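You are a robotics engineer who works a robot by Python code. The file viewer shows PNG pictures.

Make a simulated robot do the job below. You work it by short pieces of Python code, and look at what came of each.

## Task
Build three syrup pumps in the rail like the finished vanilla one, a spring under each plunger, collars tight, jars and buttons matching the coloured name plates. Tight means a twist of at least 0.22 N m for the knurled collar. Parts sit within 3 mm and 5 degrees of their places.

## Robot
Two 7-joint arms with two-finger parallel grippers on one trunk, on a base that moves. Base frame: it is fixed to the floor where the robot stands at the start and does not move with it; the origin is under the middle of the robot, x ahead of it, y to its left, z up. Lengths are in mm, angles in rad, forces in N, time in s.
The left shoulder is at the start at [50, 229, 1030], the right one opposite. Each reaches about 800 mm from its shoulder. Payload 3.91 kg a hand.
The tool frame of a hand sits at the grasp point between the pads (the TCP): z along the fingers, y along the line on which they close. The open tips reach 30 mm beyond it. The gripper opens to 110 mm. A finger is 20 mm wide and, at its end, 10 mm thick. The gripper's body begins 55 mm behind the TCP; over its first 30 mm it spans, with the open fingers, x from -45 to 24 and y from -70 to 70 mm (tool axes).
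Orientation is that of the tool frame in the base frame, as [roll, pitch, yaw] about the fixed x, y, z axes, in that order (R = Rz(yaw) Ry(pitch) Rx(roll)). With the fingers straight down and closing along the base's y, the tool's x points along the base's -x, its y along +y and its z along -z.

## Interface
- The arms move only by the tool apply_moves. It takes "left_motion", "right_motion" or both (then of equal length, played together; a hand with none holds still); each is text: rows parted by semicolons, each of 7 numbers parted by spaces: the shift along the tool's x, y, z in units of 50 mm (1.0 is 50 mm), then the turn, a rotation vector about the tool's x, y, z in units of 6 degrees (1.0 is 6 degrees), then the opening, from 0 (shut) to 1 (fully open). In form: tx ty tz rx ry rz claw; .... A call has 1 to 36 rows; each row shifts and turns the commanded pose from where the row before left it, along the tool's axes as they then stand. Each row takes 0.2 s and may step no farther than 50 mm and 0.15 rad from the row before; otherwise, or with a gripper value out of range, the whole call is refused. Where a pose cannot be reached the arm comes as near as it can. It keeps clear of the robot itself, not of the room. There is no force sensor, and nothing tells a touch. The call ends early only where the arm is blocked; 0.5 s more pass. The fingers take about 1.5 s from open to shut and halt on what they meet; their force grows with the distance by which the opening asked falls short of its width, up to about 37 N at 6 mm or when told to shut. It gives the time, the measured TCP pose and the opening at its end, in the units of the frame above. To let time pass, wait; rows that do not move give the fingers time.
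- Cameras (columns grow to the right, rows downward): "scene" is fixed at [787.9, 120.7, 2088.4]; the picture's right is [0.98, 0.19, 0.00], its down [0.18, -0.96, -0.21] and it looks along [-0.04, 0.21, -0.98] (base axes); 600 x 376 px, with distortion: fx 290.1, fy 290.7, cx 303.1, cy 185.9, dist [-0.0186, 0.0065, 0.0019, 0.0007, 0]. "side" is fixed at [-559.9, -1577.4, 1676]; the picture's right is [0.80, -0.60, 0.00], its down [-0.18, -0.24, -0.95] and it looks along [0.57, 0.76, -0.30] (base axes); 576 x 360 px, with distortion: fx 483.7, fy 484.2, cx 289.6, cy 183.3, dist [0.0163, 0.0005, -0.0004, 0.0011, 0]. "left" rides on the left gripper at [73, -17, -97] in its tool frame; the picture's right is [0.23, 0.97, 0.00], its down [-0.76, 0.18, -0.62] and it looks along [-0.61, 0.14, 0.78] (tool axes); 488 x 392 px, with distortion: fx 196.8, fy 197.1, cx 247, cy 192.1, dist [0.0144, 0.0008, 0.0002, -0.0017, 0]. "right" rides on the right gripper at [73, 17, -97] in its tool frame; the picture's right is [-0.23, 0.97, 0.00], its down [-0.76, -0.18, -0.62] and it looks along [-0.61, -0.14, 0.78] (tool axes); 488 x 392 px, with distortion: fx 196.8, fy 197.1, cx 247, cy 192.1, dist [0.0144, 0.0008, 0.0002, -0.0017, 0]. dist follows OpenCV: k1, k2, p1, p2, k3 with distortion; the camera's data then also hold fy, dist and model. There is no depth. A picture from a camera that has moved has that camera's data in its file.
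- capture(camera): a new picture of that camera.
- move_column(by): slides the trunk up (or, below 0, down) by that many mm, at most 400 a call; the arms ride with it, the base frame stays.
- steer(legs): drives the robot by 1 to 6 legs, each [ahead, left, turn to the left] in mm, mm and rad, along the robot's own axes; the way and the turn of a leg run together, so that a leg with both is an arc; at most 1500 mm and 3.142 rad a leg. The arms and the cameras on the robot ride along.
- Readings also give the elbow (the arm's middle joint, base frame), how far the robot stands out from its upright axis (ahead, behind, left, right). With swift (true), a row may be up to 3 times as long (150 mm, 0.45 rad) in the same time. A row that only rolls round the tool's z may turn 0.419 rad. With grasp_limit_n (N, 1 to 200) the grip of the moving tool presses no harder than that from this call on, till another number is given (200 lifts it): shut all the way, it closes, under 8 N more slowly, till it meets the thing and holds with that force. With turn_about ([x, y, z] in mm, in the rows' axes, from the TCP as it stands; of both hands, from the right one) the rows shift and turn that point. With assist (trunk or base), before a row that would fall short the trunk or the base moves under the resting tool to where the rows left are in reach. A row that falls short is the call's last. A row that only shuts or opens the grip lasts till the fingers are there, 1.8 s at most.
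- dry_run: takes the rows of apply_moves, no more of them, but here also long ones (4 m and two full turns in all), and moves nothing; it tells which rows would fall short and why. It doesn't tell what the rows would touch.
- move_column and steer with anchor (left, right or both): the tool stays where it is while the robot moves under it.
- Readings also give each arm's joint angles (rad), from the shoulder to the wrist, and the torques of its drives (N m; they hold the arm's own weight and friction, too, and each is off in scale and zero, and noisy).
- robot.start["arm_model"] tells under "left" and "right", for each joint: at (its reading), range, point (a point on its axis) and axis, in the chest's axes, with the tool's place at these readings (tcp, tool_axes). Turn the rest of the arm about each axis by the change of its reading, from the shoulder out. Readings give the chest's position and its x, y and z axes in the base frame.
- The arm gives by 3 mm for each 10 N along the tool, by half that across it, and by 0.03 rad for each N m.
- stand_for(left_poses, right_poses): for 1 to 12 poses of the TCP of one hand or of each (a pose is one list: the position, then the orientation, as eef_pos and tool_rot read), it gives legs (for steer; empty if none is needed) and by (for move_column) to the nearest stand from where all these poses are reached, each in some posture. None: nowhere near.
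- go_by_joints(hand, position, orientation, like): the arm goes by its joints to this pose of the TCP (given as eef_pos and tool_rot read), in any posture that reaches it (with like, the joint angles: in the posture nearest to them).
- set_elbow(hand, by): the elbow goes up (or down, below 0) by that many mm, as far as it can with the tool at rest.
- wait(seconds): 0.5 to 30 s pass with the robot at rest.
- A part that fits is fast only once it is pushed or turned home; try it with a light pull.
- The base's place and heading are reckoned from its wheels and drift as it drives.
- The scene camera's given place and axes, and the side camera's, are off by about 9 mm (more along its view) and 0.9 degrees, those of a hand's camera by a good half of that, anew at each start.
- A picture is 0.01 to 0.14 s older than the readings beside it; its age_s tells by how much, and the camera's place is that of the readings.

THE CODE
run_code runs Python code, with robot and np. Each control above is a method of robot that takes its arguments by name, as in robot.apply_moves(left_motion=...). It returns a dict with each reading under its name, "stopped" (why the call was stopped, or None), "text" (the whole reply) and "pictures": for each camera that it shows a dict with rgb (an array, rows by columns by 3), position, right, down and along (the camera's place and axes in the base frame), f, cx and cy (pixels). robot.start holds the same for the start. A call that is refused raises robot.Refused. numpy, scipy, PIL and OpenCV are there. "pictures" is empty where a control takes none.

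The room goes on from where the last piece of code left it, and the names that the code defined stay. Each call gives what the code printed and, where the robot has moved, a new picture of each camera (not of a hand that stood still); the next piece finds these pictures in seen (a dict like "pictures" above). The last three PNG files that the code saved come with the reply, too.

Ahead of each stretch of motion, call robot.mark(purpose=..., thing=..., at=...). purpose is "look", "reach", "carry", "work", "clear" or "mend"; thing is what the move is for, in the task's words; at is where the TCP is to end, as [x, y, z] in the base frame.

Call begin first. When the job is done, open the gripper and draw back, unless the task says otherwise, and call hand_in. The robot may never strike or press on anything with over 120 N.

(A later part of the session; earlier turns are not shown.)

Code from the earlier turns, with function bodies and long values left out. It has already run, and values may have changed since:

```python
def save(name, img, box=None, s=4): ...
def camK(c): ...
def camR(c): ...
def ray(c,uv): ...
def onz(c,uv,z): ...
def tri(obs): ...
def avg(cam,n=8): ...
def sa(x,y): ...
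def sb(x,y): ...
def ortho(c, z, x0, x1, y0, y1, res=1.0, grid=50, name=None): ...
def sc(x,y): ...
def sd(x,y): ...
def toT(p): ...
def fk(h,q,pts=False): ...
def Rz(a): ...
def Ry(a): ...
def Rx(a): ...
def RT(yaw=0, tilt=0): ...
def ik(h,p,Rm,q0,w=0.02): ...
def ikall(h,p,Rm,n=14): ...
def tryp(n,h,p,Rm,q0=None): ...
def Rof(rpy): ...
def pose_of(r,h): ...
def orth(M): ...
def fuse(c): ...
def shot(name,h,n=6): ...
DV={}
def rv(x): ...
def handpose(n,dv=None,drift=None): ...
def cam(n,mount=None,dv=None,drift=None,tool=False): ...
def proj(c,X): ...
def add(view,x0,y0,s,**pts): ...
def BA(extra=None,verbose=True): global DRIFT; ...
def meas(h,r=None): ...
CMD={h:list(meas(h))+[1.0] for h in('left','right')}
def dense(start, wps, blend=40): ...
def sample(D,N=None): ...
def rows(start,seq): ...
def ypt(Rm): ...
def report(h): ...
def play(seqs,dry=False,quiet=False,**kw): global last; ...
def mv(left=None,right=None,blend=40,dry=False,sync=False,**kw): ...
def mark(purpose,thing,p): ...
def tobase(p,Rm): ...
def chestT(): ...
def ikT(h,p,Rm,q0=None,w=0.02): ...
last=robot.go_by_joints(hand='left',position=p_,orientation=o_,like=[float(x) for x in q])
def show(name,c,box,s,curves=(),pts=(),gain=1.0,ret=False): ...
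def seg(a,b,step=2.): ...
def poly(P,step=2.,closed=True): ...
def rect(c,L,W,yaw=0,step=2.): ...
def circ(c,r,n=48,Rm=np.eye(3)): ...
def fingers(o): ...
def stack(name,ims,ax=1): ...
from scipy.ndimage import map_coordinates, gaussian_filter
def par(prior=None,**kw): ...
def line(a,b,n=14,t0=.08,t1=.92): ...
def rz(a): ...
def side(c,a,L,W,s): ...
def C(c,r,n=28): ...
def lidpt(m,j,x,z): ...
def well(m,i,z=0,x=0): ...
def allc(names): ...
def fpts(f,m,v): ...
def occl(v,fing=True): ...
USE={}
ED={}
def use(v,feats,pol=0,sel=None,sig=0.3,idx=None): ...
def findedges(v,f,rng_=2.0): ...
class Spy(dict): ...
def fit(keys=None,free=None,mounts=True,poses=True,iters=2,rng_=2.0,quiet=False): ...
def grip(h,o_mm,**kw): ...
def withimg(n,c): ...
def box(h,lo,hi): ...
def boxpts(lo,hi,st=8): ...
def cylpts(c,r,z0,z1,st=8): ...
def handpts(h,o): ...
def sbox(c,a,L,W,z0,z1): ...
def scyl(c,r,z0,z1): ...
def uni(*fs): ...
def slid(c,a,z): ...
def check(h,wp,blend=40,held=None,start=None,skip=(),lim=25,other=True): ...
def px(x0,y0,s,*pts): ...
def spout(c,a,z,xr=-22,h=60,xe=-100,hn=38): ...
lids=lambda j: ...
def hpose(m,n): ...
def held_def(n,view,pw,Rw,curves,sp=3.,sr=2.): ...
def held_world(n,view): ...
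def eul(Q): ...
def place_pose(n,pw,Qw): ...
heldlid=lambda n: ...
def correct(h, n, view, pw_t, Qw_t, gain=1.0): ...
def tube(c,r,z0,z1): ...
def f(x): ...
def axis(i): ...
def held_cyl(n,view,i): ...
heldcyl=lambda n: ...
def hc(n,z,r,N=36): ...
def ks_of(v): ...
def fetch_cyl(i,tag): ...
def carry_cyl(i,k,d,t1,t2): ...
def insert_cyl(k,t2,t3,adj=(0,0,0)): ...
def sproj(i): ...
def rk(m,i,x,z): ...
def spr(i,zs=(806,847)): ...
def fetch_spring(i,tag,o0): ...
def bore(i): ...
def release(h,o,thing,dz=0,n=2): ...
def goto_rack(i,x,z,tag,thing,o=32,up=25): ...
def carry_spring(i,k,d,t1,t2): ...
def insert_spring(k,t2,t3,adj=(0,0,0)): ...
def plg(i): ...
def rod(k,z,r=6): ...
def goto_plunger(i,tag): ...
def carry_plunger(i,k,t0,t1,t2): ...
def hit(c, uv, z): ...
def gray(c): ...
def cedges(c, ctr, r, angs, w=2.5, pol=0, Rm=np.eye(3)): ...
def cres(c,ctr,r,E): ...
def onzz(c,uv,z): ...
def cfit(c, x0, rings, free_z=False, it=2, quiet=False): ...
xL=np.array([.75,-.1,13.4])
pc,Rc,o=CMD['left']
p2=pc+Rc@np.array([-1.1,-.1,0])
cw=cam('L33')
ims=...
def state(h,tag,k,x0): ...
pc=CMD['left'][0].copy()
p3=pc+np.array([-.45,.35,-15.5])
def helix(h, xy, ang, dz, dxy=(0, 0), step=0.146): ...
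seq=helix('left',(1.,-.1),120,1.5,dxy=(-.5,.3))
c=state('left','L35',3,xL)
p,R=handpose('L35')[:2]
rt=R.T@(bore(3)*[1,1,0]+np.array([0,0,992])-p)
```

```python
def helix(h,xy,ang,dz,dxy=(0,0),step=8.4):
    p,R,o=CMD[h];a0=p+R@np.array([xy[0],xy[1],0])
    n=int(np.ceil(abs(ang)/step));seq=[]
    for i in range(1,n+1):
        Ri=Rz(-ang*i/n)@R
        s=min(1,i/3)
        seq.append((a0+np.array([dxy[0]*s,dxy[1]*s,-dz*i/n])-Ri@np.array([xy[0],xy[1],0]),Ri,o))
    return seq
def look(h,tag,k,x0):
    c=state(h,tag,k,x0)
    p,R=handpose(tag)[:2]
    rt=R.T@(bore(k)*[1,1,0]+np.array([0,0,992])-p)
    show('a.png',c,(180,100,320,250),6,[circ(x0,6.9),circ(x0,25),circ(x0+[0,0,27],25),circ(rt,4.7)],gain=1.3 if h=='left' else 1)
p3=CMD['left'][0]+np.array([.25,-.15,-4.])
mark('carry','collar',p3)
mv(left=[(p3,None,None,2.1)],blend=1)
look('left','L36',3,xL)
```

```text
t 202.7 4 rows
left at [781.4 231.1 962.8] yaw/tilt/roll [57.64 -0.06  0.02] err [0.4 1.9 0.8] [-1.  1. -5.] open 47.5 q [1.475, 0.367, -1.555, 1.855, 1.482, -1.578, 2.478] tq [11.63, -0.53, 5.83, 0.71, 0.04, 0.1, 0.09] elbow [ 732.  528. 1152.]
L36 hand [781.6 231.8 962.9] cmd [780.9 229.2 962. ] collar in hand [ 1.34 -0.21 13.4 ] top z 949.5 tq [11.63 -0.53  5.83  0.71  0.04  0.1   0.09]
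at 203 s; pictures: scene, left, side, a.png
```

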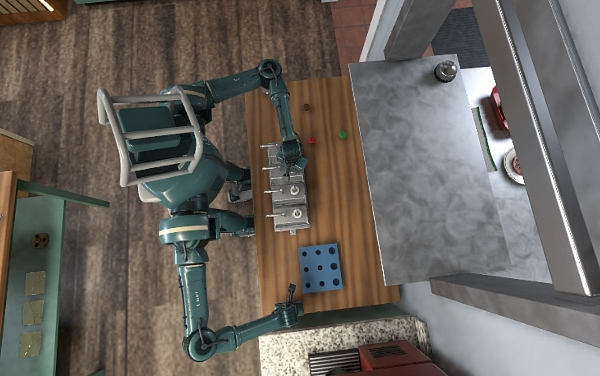

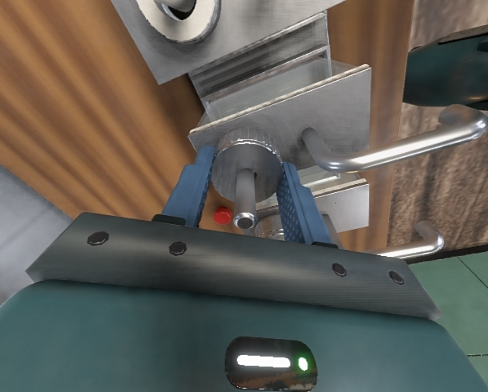

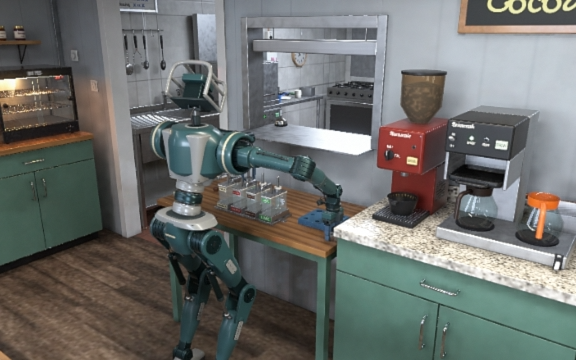

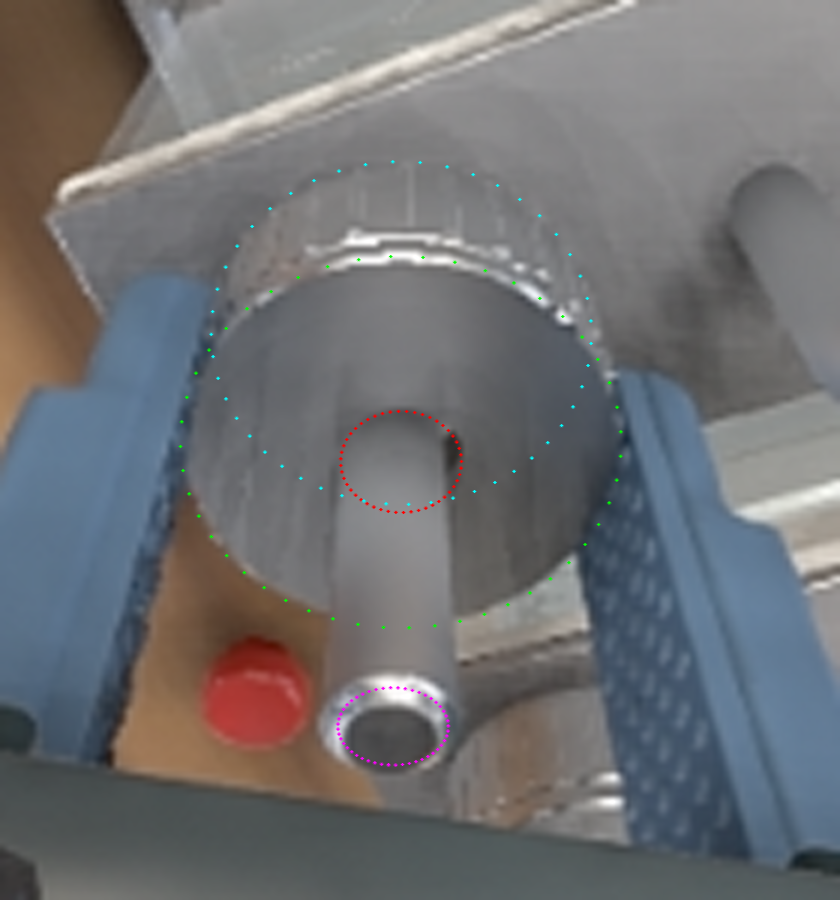

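```python
seq=helix('left',(1.,-.1),120,1.8,dxy=(.2,-.1))
print(ypt(seq[-1][1]))
mark('work','collar',seq[-1][0])
play({'left':seq})
look('left','L37',3,xL)
```

```text
[-62.09  -0.     0.  ]
t 206.1 15 rows
left at [782.  229.9 962.6] yaw/tilt/roll [-62.29  -0.11  -0.03] err [0.8 2.6 2.4] [ 1.  1. -3.] open 47.5 q [1.51, 0.358, -1.606, 1.848, 1.503, -1.534, 0.387] tq [10.97, -0.7, 5.11, 0.56, 0.02, 0.01, -0.02] elbow [ 736.  526. 1166.]
L37 hand [781.5 230.2 962.9] cmd [781.2 227.3 960.2] collar in hand [ 1.37 -0.26 13.4 ] top z 949.5 tq [10.97 -0.7   5.11  0.56  0.02  0.01 -0.02]
at 206 s; pictures: scene, left, side, a.png
```

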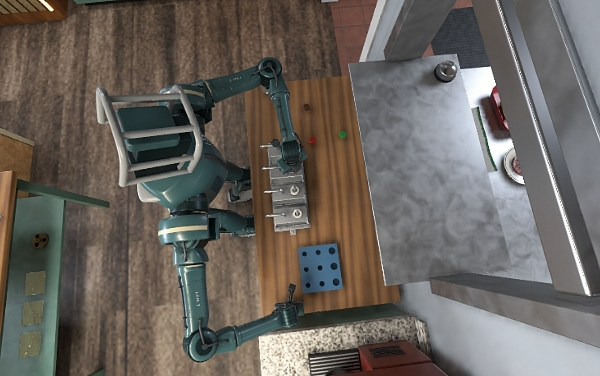

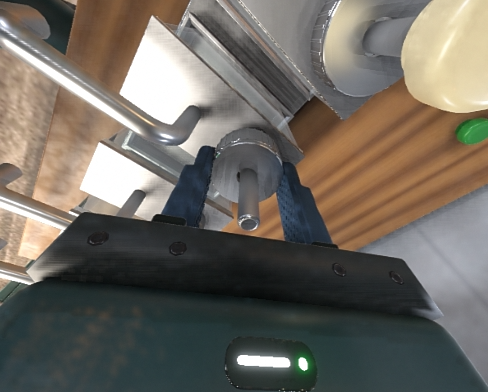

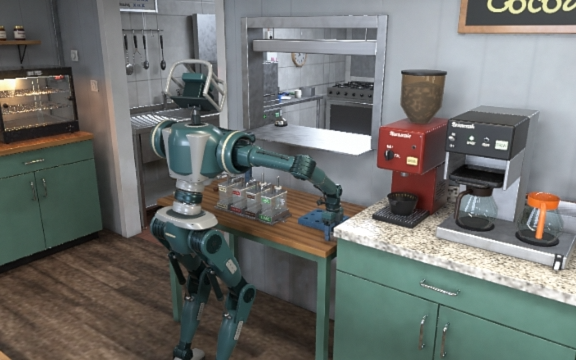

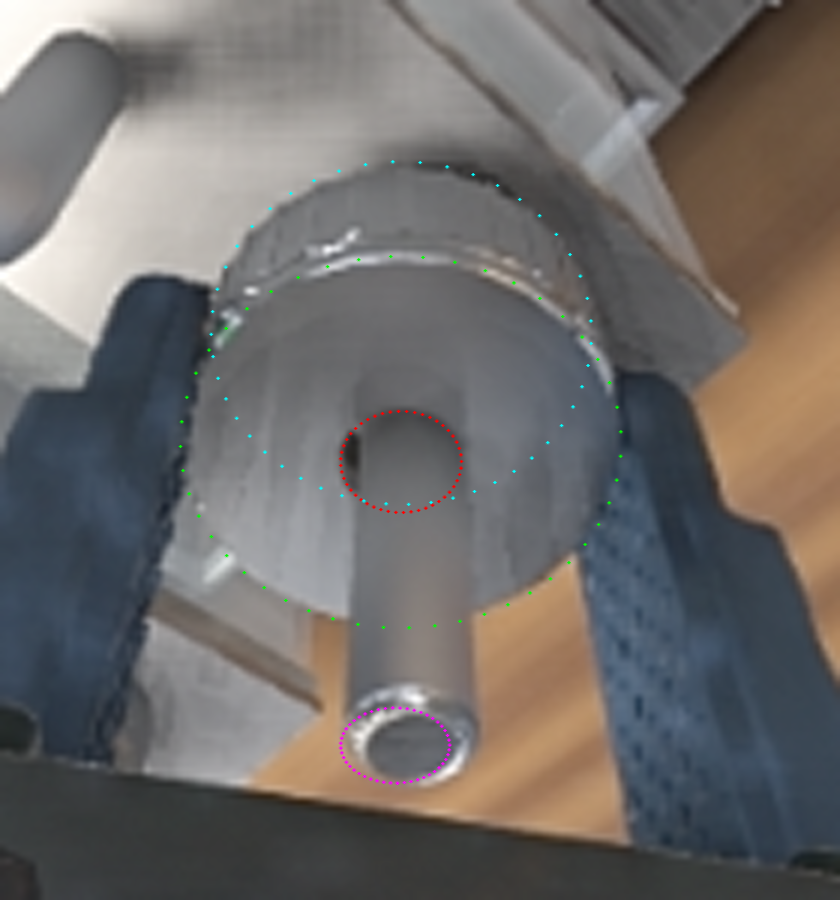

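```python
seq=helix('left',(1.,-.1),170,0.9,dxy=(0,0))
print(ypt(seq[-1][1]))
mark('work','collar',seq[-1][0])
play({'left':seq})
look('left','L38',3,xL)
```

```text
[127.91  -0.     0.  ]
t 210.6 21 rows
left at [780.4 230.3 960.5] yaw/tilt/roll [127.55  -0.11  -0.03] err [0.4 1.4 1.2] [-1. -2. -6.] open 47.5 q [1.552, 0.361, -1.653, 1.857, 1.527, -1.489, -2.574] tq [11.25, 0.15, 5.67, 0.81, 0.08, 0.05, -0.03] elbow [ 731.  526. 1178.]
L38 hand [780.7 230.  961.5] cmd [780.  228.9 959.3] collar in hand [ 1.49 -0.09 13.4 ] top z 948.1 tq [11.25  0.15  5.67  0.81  0.08  0.05 -0.03]
at 211 s; pictures: scene, left, side, a.png
```

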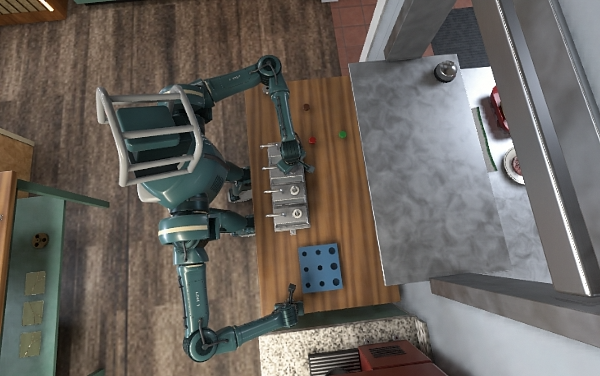

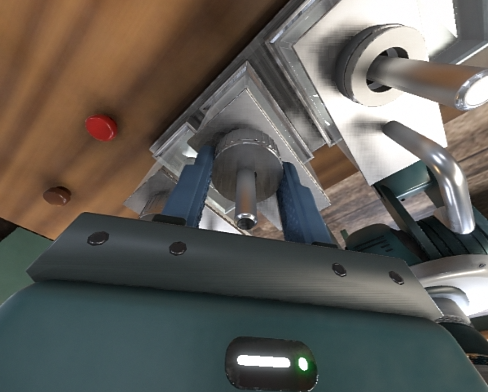

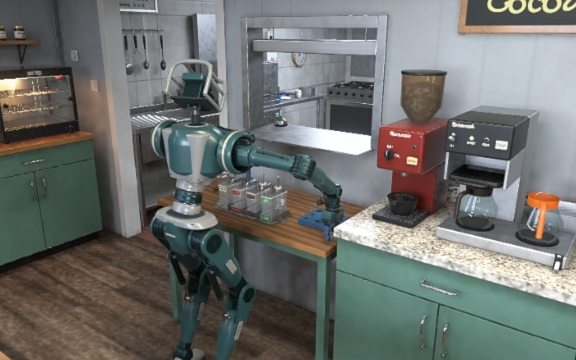

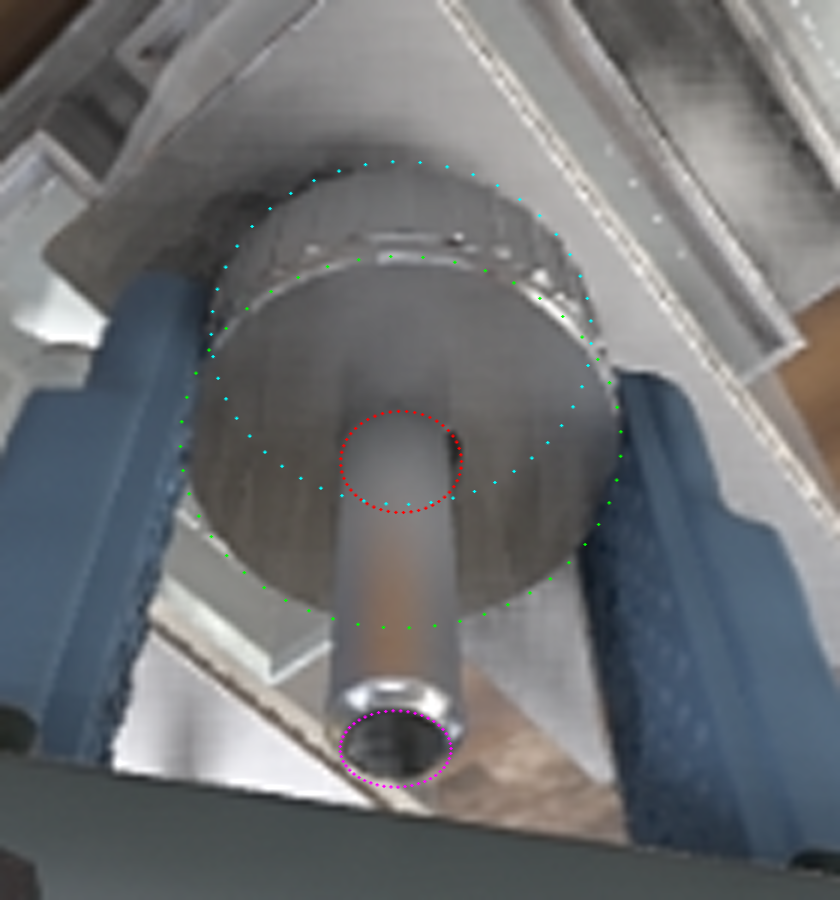

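```python
def rewind(h,xy,ang,z,o=57,lift=11):
    p,R,_=CMD[h];a=p+R@np.array([xy[0],xy[1],0]);a[2]=z
    o=o/110;seq=[(p,R,o)]
    up=a+[0,0,lift]
    seq.append((up,Rz(8)@R,o))
    mid=ang-16;n=int(np.ceil(mid/23.5))
    for i in range(1,n+1): seq.append((up,Rz(8+mid*i/n)@R,o))
    Re=Rz(ang)@R
    seq+= [(a,Re,o),(a,Re,o),(a,Re,0.)]
    return seq
seq=rewind('left',(1.,-.1),296,961.0)
r=play({'left':seq},dry=True)
mark('work','collar',seq[-1][0])
play({'left':seq},grasp_limit_n=14)
xL=np.array([0,0,13.6])
look('left','L39',3,xL)
```

```text
17 rows: every row is in reach
t 215.7 17 rows
left at [780.6 229.2 963.3] yaw/tilt/roll [63.89 -0.17  0.32] err [-0.1  1.1  2.3] [-0.  6. -0.] open 49.2 q [1.538, 0.358, -1.62, 1.85, 1.529, -1.524, 2.592] tq [12.6, 0.19, 6.38, 0.74, 0.11, -0.02, 0.02] elbow [ 735.  526. 1167.]
L39 hand [781.2 229.  963.3] cmd [780.7 228.2 961. ] collar in hand [ 1.39 -0.26 13.6 ] top z 949.7 tq [12.6   0.19  6.38  0.74  0.11 -0.02  0.02]
at 216 s; pictures: scene, left, side, a.png
```

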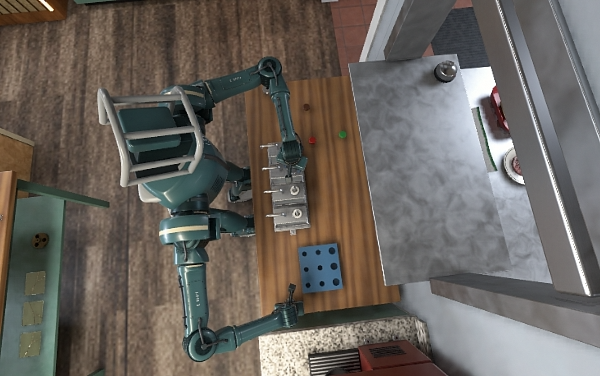

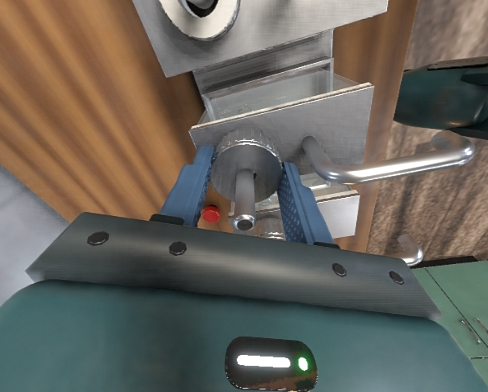

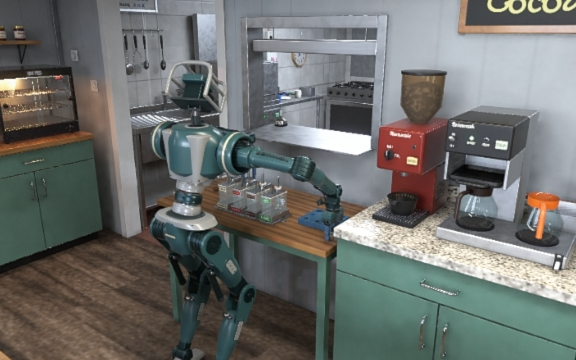

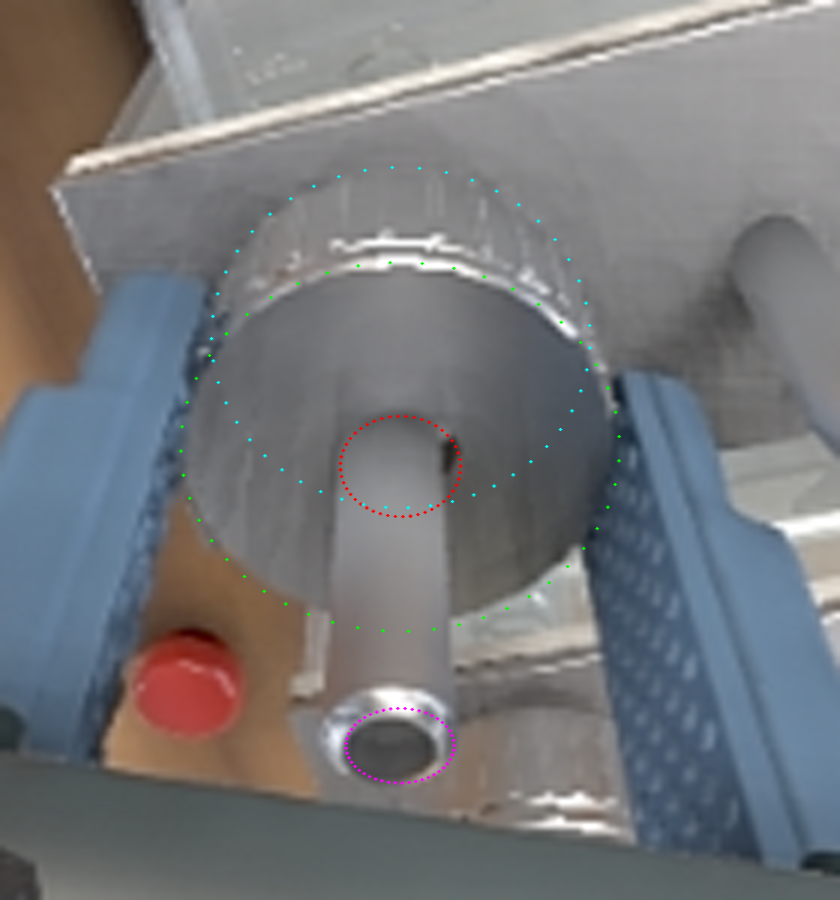

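```python
xL=np.array([.3,-.1,15.3])
seq=helix('left',(0.2,0),184,2.0)
mark('work','collar',seq[-1][0])
play({'left':seq})
look('left','L40',3,xL)
```

```text
t 220.6 22 rows
left at [781.5 230.3 961.5] yaw/tilt/roll [-120.56   -0.11    0.09] err [1.1 2.5 2.5] [ 1. -2. -8.] open 48.9 q [1.559, 0.36, -1.653, 1.854, 1.534, -1.491, -0.623] tq [11.17, 0.02, 5.46, 0.39, -0.07, 0.06, -0.02] elbow [ 734.  525. 1174.]
L40 hand [781.5 230.1 962.1] cmd [780.5 227.8 959. ] collar in hand [-0.43 -0.22 15.3 ] top z 946.8 tq [11.17  0.02  5.46  0.39 -0.07  0.06 -0.02]
at 221 s; pictures: scene, left, side, a.png
```

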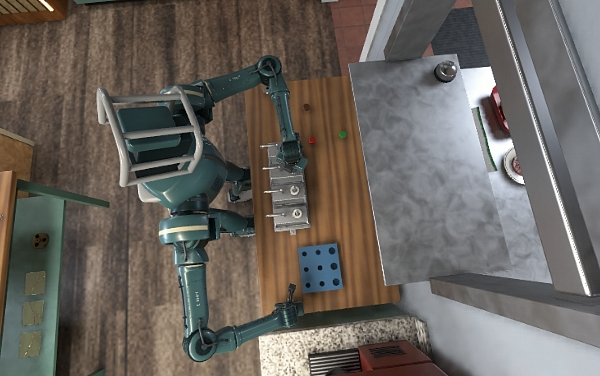

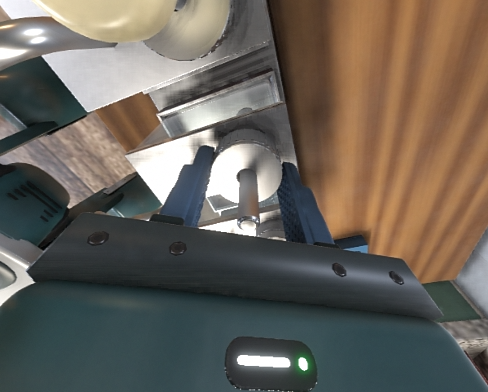

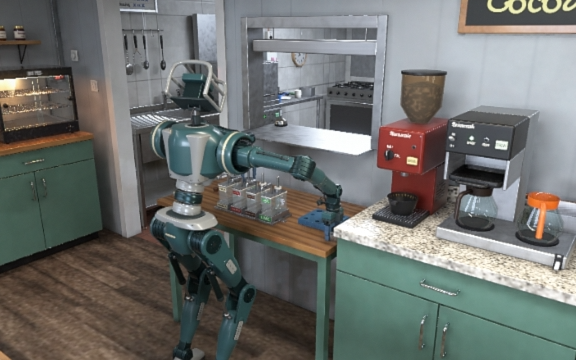

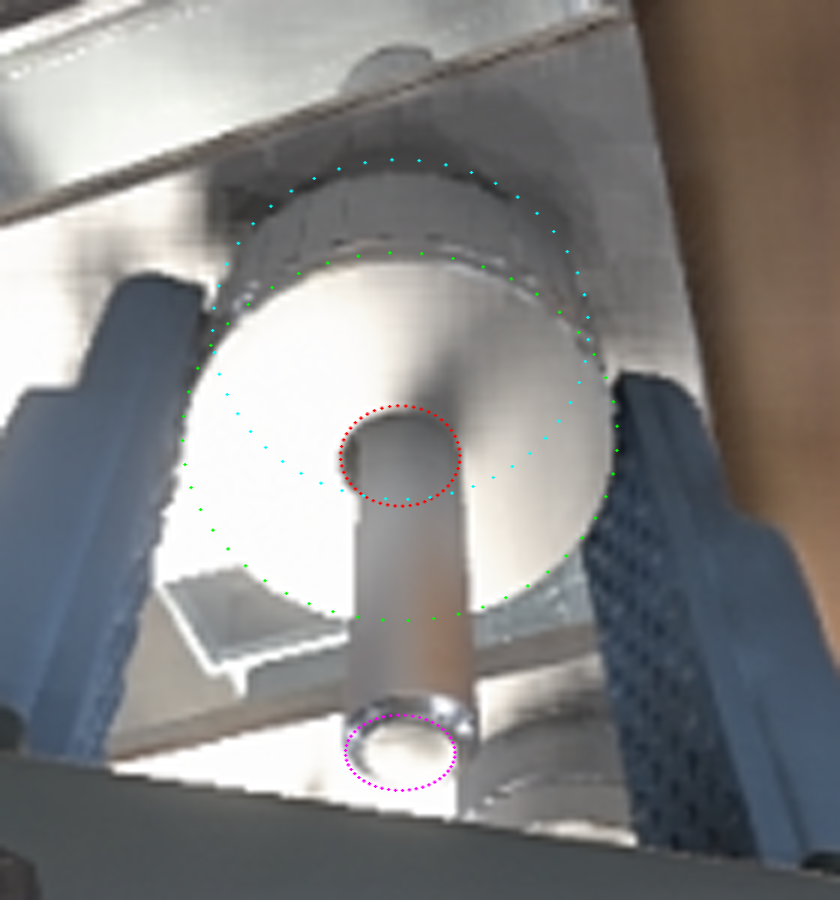

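```python
seq=helix('left',(0.,0),116,0.7)
mark('work','collar',seq[-1][0])
play({'left':seq})
xL=np.array([.3,-.1,14.6])
look('left','L41',3,xL)
```

```text
t 224.5 14 rows
left at [781.4 231.  959.9] yaw/tilt/roll [123.13  -0.17   0.09] err [1.  3.2 1.6] [ -3.  -0. -13.] open 48.9 q [1.574, 0.356, -1.676, 1.852, 1.545, -1.47, -2.653] tq [10.62, -0.04, 5.13, 0.53, -0.23, 0.14, 0.12] elbow [ 735.  527. 1182.]
L41 hand [781.6 230.8 960.2] cmd [780.5 227.8 958.3] collar in hand [ 0.23 -0.06 14.6 ] top z 945.6 tq [10.62 -0.04  5.13  0.53 -0.23  0.14  0.12]
at 224 s; pictures: scene, left, side, a.png
```

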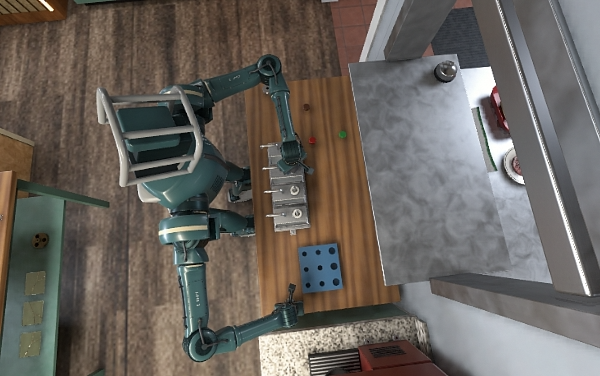

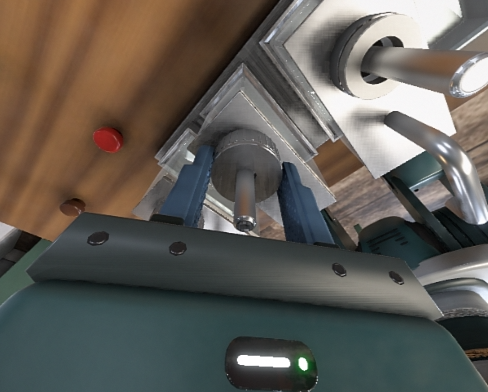

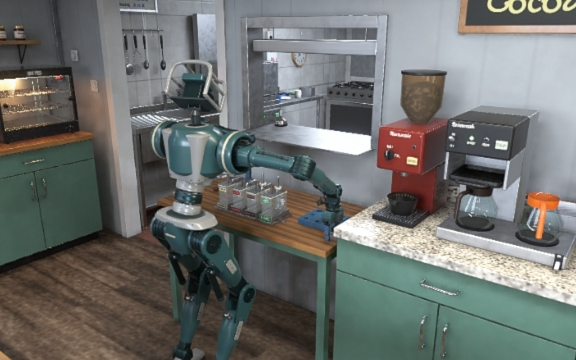

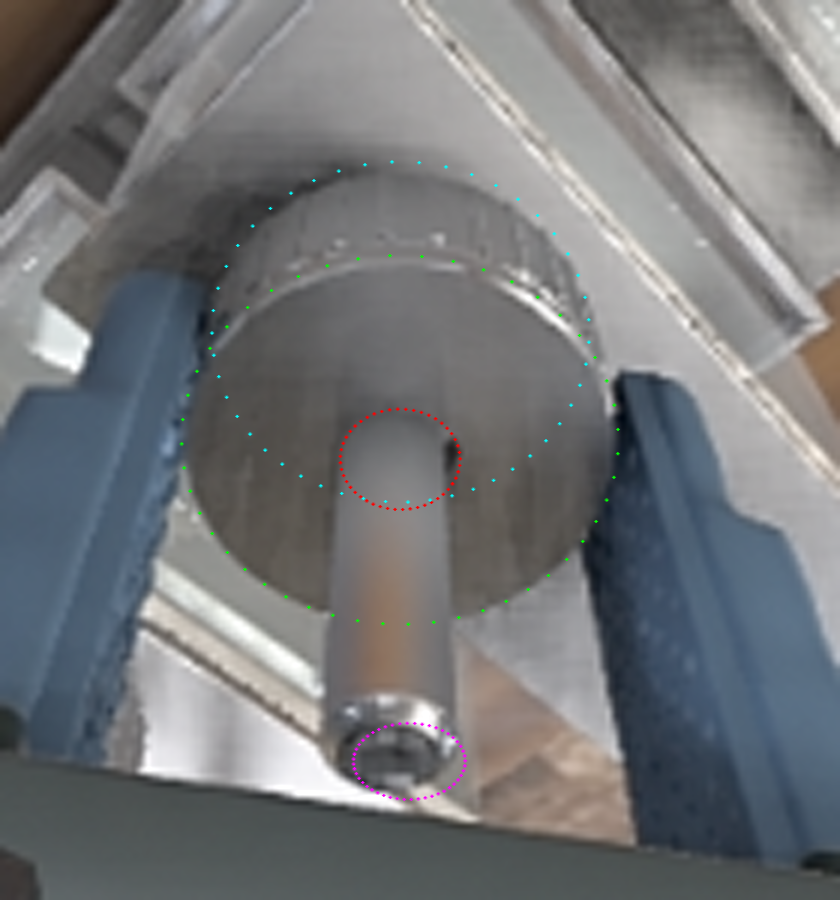

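```python
r=robot.capture(camera='left');print([k for k in r.keys()])
if 'left_joint torques' in r:
    T_=np.array([robot.capture(camera='left')['left_joint torques'] for i in range(12)]);print(T_.mean(0).round(3),T_.std(0).round(3))
```

```text
['stopped', 'text', 'taken', 'pictures']
at 224 s; pictures: none, as the robot has not moved
```

```python
def tq(h,n=4):
    T_=np.array([robot.wait(seconds=.5)[h+'_joint torques'] for i in range(n)]);return T_.mean(0).round(2),T_[:,6]
p,R,o=CMD['left']
seq=rewind('left',R.T[:2,:2]@np.array([.3,.7]),296,958.8)
mark('work','collar',seq[-1][0])
play({'left':seq},grasp_limit_n=14)
shot('L42','left')
seq=helix('left',(0.,0),150,1.0)
play({'left':seq})
look('left','L43',3,xL)
```

```text
t 229.8 17 rows
left at [781.7 230.5 958.8] yaw/tilt/roll [59.65  0.11  0.15] err [ 0.9  2.  -0. ] [ 3.  1. -4.] open 49.6 q [1.578, 0.356, -1.681, 1.852, 1.548, -1.47, 2.519] tq [12.78, 0.09, 6.46, 0.37, 0.07, -0.02, 0.05] elbow [ 734.  528. 1180.]
t 233.9 18 rows
left at [780.8 230.9 957.9] yaw/tilt/roll [-90.42  -0.     0.03] err [0.  2.4 0.1] [-0. -1. -6.] open 49.6 q [1.583, 0.356, -1.696, 1.852, 1.548, -1.45, -0.098] tq [12.69, 0.0, 6.27, 0.54, -0.18, -0.33, -0.05] elbow [ 733.  525. 1183.]
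L43 hand [781.1 230.5 958. ] cmd [780.8 228.5 957.8] collar in hand [-0.61  0.32 14.6 ] top z 943.4 tq [12.69  0.    6.27  0.54 -0.18 -0.33 -0.05]
at 234 s; pictures: scene, left, side, a.png
```

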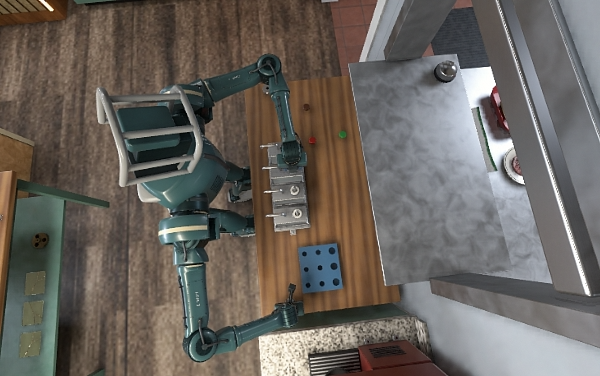

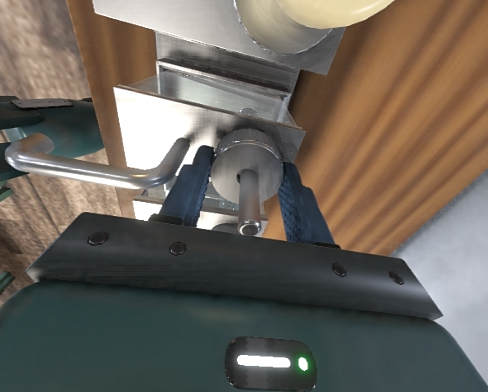

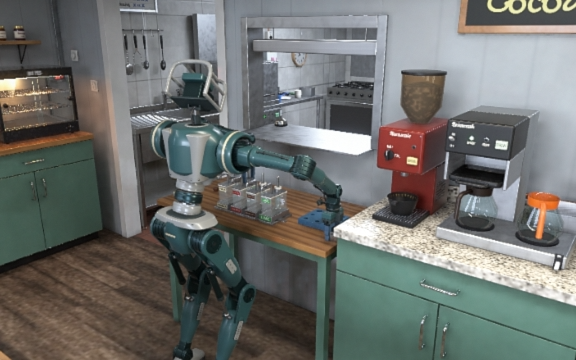

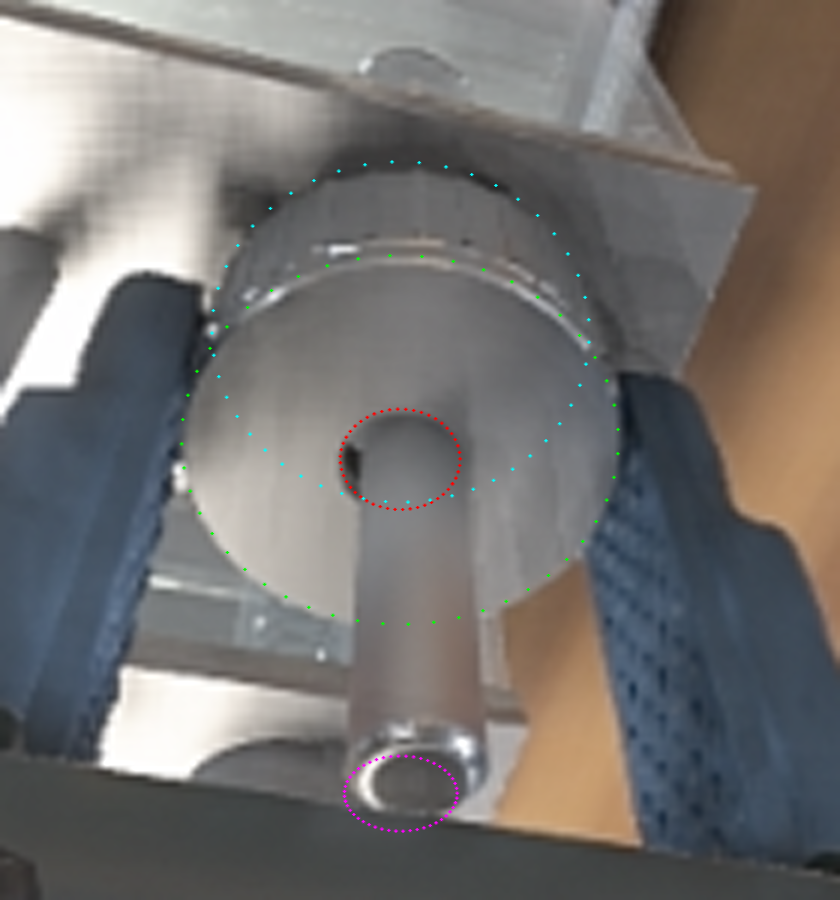

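```python
xL=np.array([.2,.2,13.4])
seq=helix('left',(0.,0),60,0.4)
mark('work','collar',seq[-1][0])
play({'left':seq})
look('left','L44',3,xL)
```

```text
t 236.7 8 rows
left at [780.3 230.7 957.5] yaw/tilt/roll [-150.58   -0.06   -0.03] err [-0.5  2.2  0.1] [ 1. -1. -8.] open 49.6 q [1.58, 0.356, -1.696, 1.852, 1.545, -1.45, -1.148] tq [11.65, -0.03, 5.66, -0.58, -0.42, -0.05, 0.0] elbow [ 733.  525. 1183.]
L44 hand [781.2 230.5 957.9] cmd [780.8 228.5 957.4] collar in hand [ 0.27  0.09 13.4 ] top z 944.5 tq [11.65 -0.03  5.66 -0.58 -0.42 -0.05  0.  ]
at 237 s; pictures: scene, left, side, a.png
```

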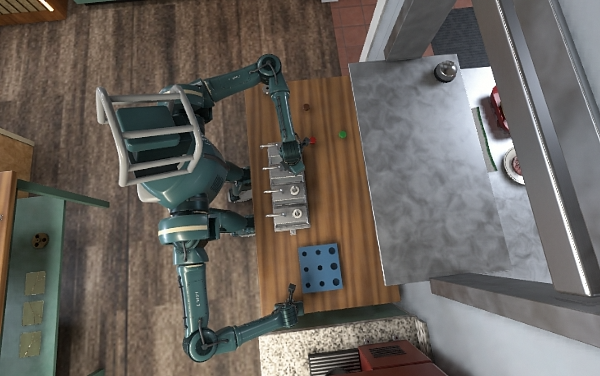

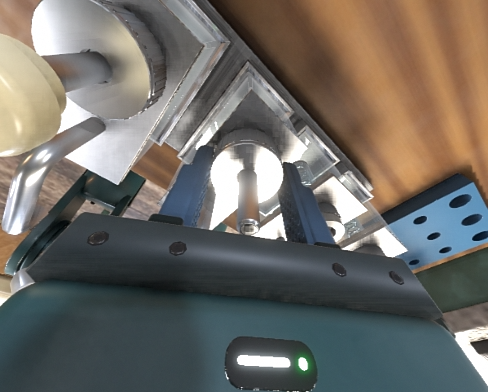

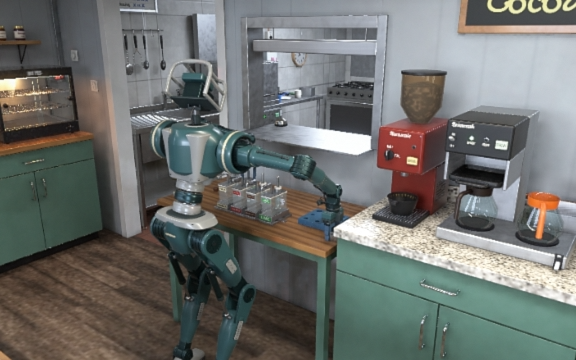

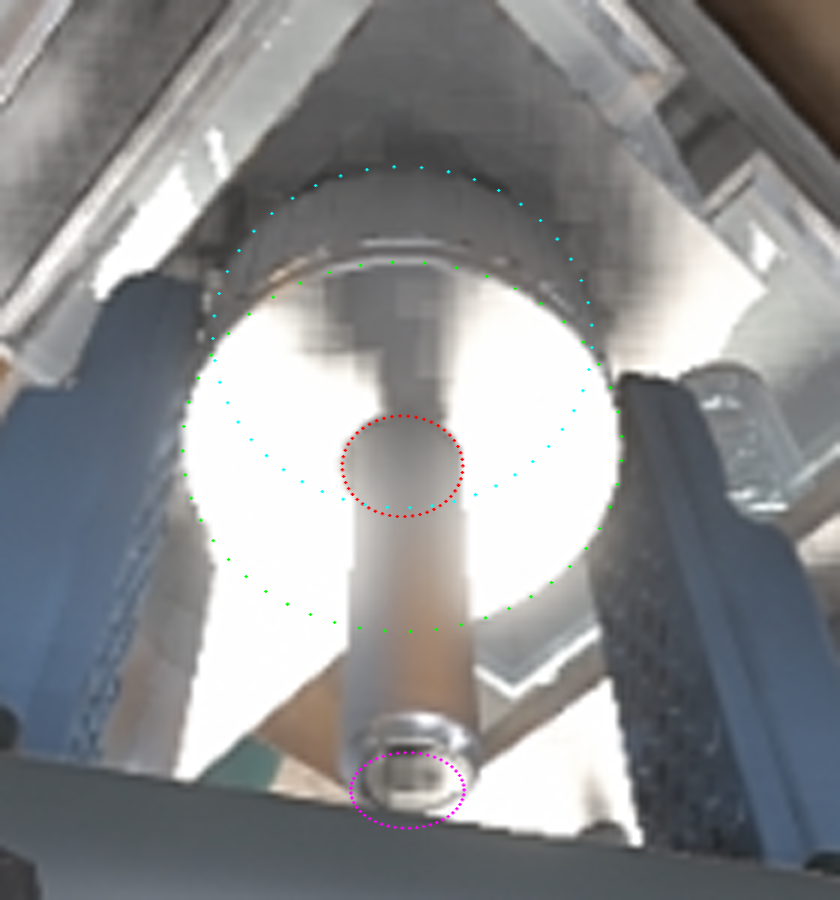

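```python
from PIL import Image
def unwrap(tag,x,r=25.2,z0=-2,z1=28):
    c=cam(tag,tool=True);A=np.radians(np.arange(-75,75,.125));Z=np.arange(z1,z0,-.25)
    AA,ZZ=np.meshgrid(A,Z)
    P=np.stack([x[0]+r*np.cos(AA),x[1]+r*np.sin(AA),x[2]+ZZ],-1).reshape(-1,3)
    uv=proj(c,P);g=np.asarray(c['rgb'],float).mean(2)
    im=map_coordinates(g,[uv[:,1],uv[:,0]],order=3).reshape(AA.shape)
    hp=im-gaussian_filter(im,(2,30))
    return np.clip(128+hp*5,0,255).astype(np.uint8)
V=[('L31',[.75,-.1,13.4]),('L34',[.75,-.1,13.4]),('L37',[.75,-.1,13.4]),('L38',[.75,-.1,13.4]),('L39',[.3,-.1,14.6]),('L41',[.3,-.1,14.6]),('L42',[.2,.2,13.4]),('L43',[.2,.2,13.4]),('L44',[.2,.2,13.4])]
Image.fromarray(np.vstack([np.vstack([unwrap(t,x),np.zeros((6,1200),np.uint8)]) for t,x in V])).save('a.png')
print(tq('left',3))
```

```text
Traceback (most recent call last):
  File "code101", line 11, in <module>
    Image.fromarray(np.vstack([np.vstack([unwrap(t,x),np.zeros((6,1200),np.uint8)]) for t,x in V])).save('a.png')
                                          ~~~~~~^^^^^
  File "code101", line 3, in unwrap
    c=cam(tag,tool=True);A=np.radians(np.arange(-75,75,.125));Z=np.arange(z1,z0,-.25)
  File "code9", line 28, in cam
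    c=V[n]; o={k:c[k] for k in('f','fy','cx','cy','dist','rgb')}
      ~^^^
TypeError: list indices must be integers or slices, not str
at 237 s; pictures: none, as the robot has not moved
```

```python
import gc
c_=[o for o in gc.get_objects() if isinstance(o,dict) and 'L44' in o]
for o in c_: print(len(o),list(o.keys())[:5],type(o['L44']))
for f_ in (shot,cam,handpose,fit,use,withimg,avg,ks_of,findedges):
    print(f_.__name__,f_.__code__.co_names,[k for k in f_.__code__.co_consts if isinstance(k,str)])
print(len(USE),list(USE.keys())[:5])
```

```text
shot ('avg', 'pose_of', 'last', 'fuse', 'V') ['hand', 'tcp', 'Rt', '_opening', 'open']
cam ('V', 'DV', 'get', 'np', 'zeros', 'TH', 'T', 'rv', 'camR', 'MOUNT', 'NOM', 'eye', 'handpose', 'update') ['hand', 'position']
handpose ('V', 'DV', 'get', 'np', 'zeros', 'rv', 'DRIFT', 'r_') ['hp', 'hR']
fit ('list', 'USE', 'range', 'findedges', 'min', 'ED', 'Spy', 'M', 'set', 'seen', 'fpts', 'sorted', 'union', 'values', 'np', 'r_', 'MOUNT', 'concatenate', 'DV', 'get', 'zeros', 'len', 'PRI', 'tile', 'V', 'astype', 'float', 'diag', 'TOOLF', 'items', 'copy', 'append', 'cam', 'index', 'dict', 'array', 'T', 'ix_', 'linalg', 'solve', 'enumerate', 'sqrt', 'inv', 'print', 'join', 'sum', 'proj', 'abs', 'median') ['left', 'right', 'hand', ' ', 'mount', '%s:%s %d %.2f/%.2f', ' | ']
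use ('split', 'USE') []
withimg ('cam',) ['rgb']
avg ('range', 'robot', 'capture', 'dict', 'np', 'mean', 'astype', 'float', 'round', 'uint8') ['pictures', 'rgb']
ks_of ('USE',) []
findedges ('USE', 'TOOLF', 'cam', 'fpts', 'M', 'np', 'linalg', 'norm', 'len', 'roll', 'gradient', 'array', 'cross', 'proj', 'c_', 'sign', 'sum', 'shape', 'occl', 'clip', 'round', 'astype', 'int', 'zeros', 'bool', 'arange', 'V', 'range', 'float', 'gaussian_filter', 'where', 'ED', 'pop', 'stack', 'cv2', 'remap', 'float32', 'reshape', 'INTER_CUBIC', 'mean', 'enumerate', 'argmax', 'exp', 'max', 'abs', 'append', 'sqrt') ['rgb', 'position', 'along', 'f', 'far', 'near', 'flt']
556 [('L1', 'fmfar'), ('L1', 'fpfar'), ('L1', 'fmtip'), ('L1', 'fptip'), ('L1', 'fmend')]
at 237 s; pictures: none, as the robot has not moved
```

```python
V={}
OLDUSE=dict(USE);USE.clear();ED.clear()
import dis,io
b=io.StringIO();dis.dis(cam,file=b);print(' '.join(l.split('(')[-1].rstrip(')') for l in b.getvalue().splitlines() if '(' in l)[:1500])
print(DV.get('S'),DV.get('D'))
shot('L44','left')
Image.fromarray(unwrap('L44',[.2,.2,13.4])).save('a.png')
print(tq('left',3))
```

```text
V n c 'f', 'fy', 'cx', 'cy', 'dist', 'rgb' k to L3 k, k c, k to L2 o k c 'hand' to L7 dv to L5 DV get + NULL|self n np zeros + NULL|self 6 to L6 dv d TH T c 'position' @ d None 3 + p rv + NULL d 3 None 1000 / TH T @ camR + NULL c @ Rm to L12 mount to L8 MOUNT to L9 mount c 'hand' m NOM c 'hand' t, Rn tool to L10 np zeros + NULL|self 3 np eye + NULL|self 3 to L11 handpose + NULL n, dv drift hp, hR hp, hR t, m None 3 + @ + p, hR rv + NULL m 3 None 1000 / @ Rn @ Rm o update + NULL|self p, Rm None None 0 Rm None None 1 Rm None None 2 Rm 'position', 'right', 'down', 'along', 'R' o k
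[-5.25 11.34  9.36  0.73 -7.28  6.98] [ -7.44 -13.23  13.    -5.34   4.35   4.97]
(array([11.84,  0.23,  5.7 , -0.13, -0.27, -0.04,  0.07]), array([0.08, 0.04, 0.08]))
at 238 s; pictures: scene, side, a.png
```

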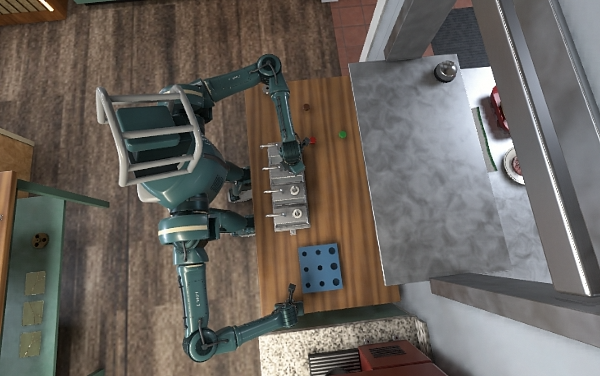

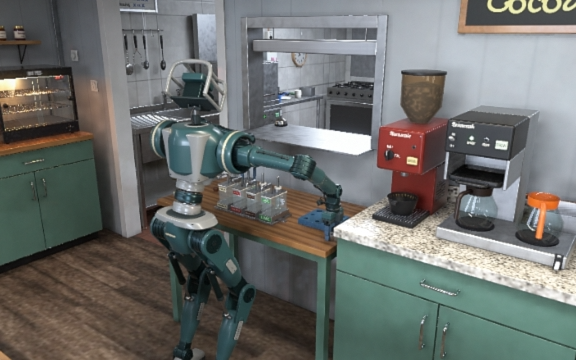

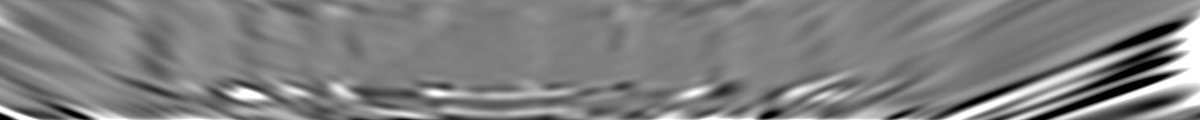

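```python
for nm,cn in (('S','scene'),('D','side')):
    V[nm]=dict(avg(cn),hand=None)
seq=helix('left',(0.1,0),45,0.3)
mark('work','collar',seq[-1][0])
play({'left':seq})
c=state('left','L45',3,xL)
Image.fromarray(np.vstack([unwrap(t,xL) for t in('L44','L45')])).save('a.png')
```

```text
t 239.8 6 rows
left at [782.8 231.1 957.3] yaw/tilt/roll [164.73   0.06  -0.03] err [2.1 2.5 0.2] [ 1.  1. -3.] open 49.6 q [1.583, 0.354, -1.703, 1.848, 1.548, -1.445, -1.93] tq [10.97, 0.39, 5.34, -0.15, -0.47, 0.13, -0.03] elbow [ 736.  525. 1185.]
L45 hand [782.  230.9 957.5] cmd [780.8 228.6 957.1] collar in hand [ 0.5  -0.13 13.4 ] top z 944.1 tq [10.97  0.39  5.34 -0.15 -0.47  0.13 -0.03]
at 240 s; pictures: scene, left, side, a.png
```

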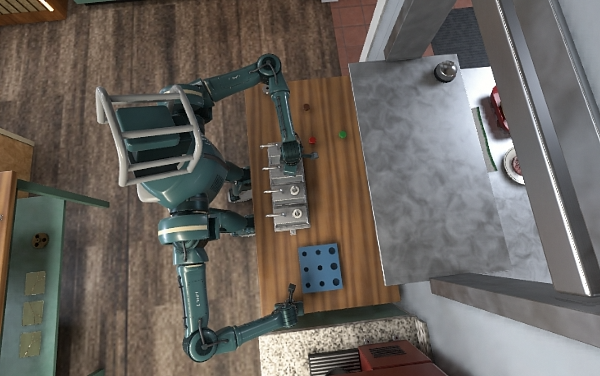

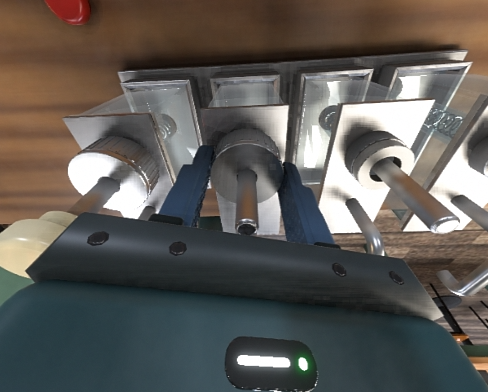

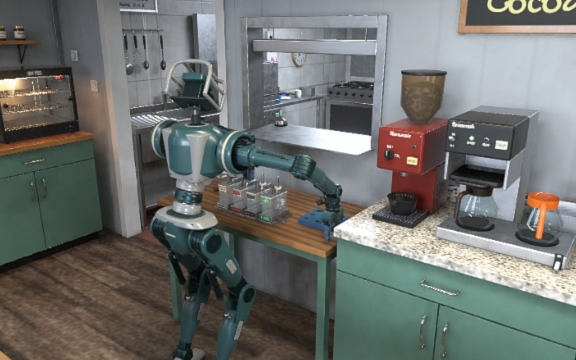

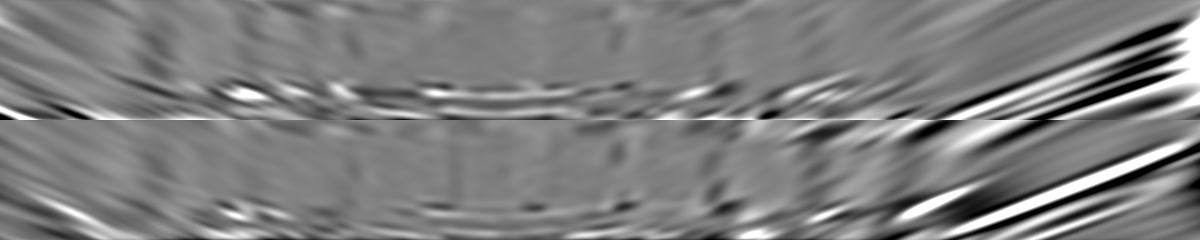

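```python
seq=helix('left',(0.1,0),43,0.2,dxy=(.5,.2))
mark('work','collar',seq[-1][0])
play({'left':seq})
c=state('left','L46',3,xL)
Image.fromarray(np.vstack([unwrap(t,xL) for t in('L44','L45','L46')])).save('a.png')
```

```text
t 241.3 6 rows
left at [783.2 231.5 957.1] yaw/tilt/roll [121.47   0.17   0.09] err [1.9 2.7 0.2] [ 2.  3. -8.] open 49.6 q [1.588, 0.354, -1.707, 1.848, 1.555, -1.443, -2.686] tq [11.63, 0.29, 5.86, -0.12, -0.33, 0.01, -0.03] elbow [ 735.  525. 1186.]
L46 hand [782.4 230.8 957.2] cmd [781.3 228.8 956.9] collar in hand [ 0.63  0.02 13.4 ] top z 943.8 tq [11.63  0.29  5.86 -0.12 -0.33  0.01 -0.03]
at 241 s; pictures: scene, left, side, a.png
```

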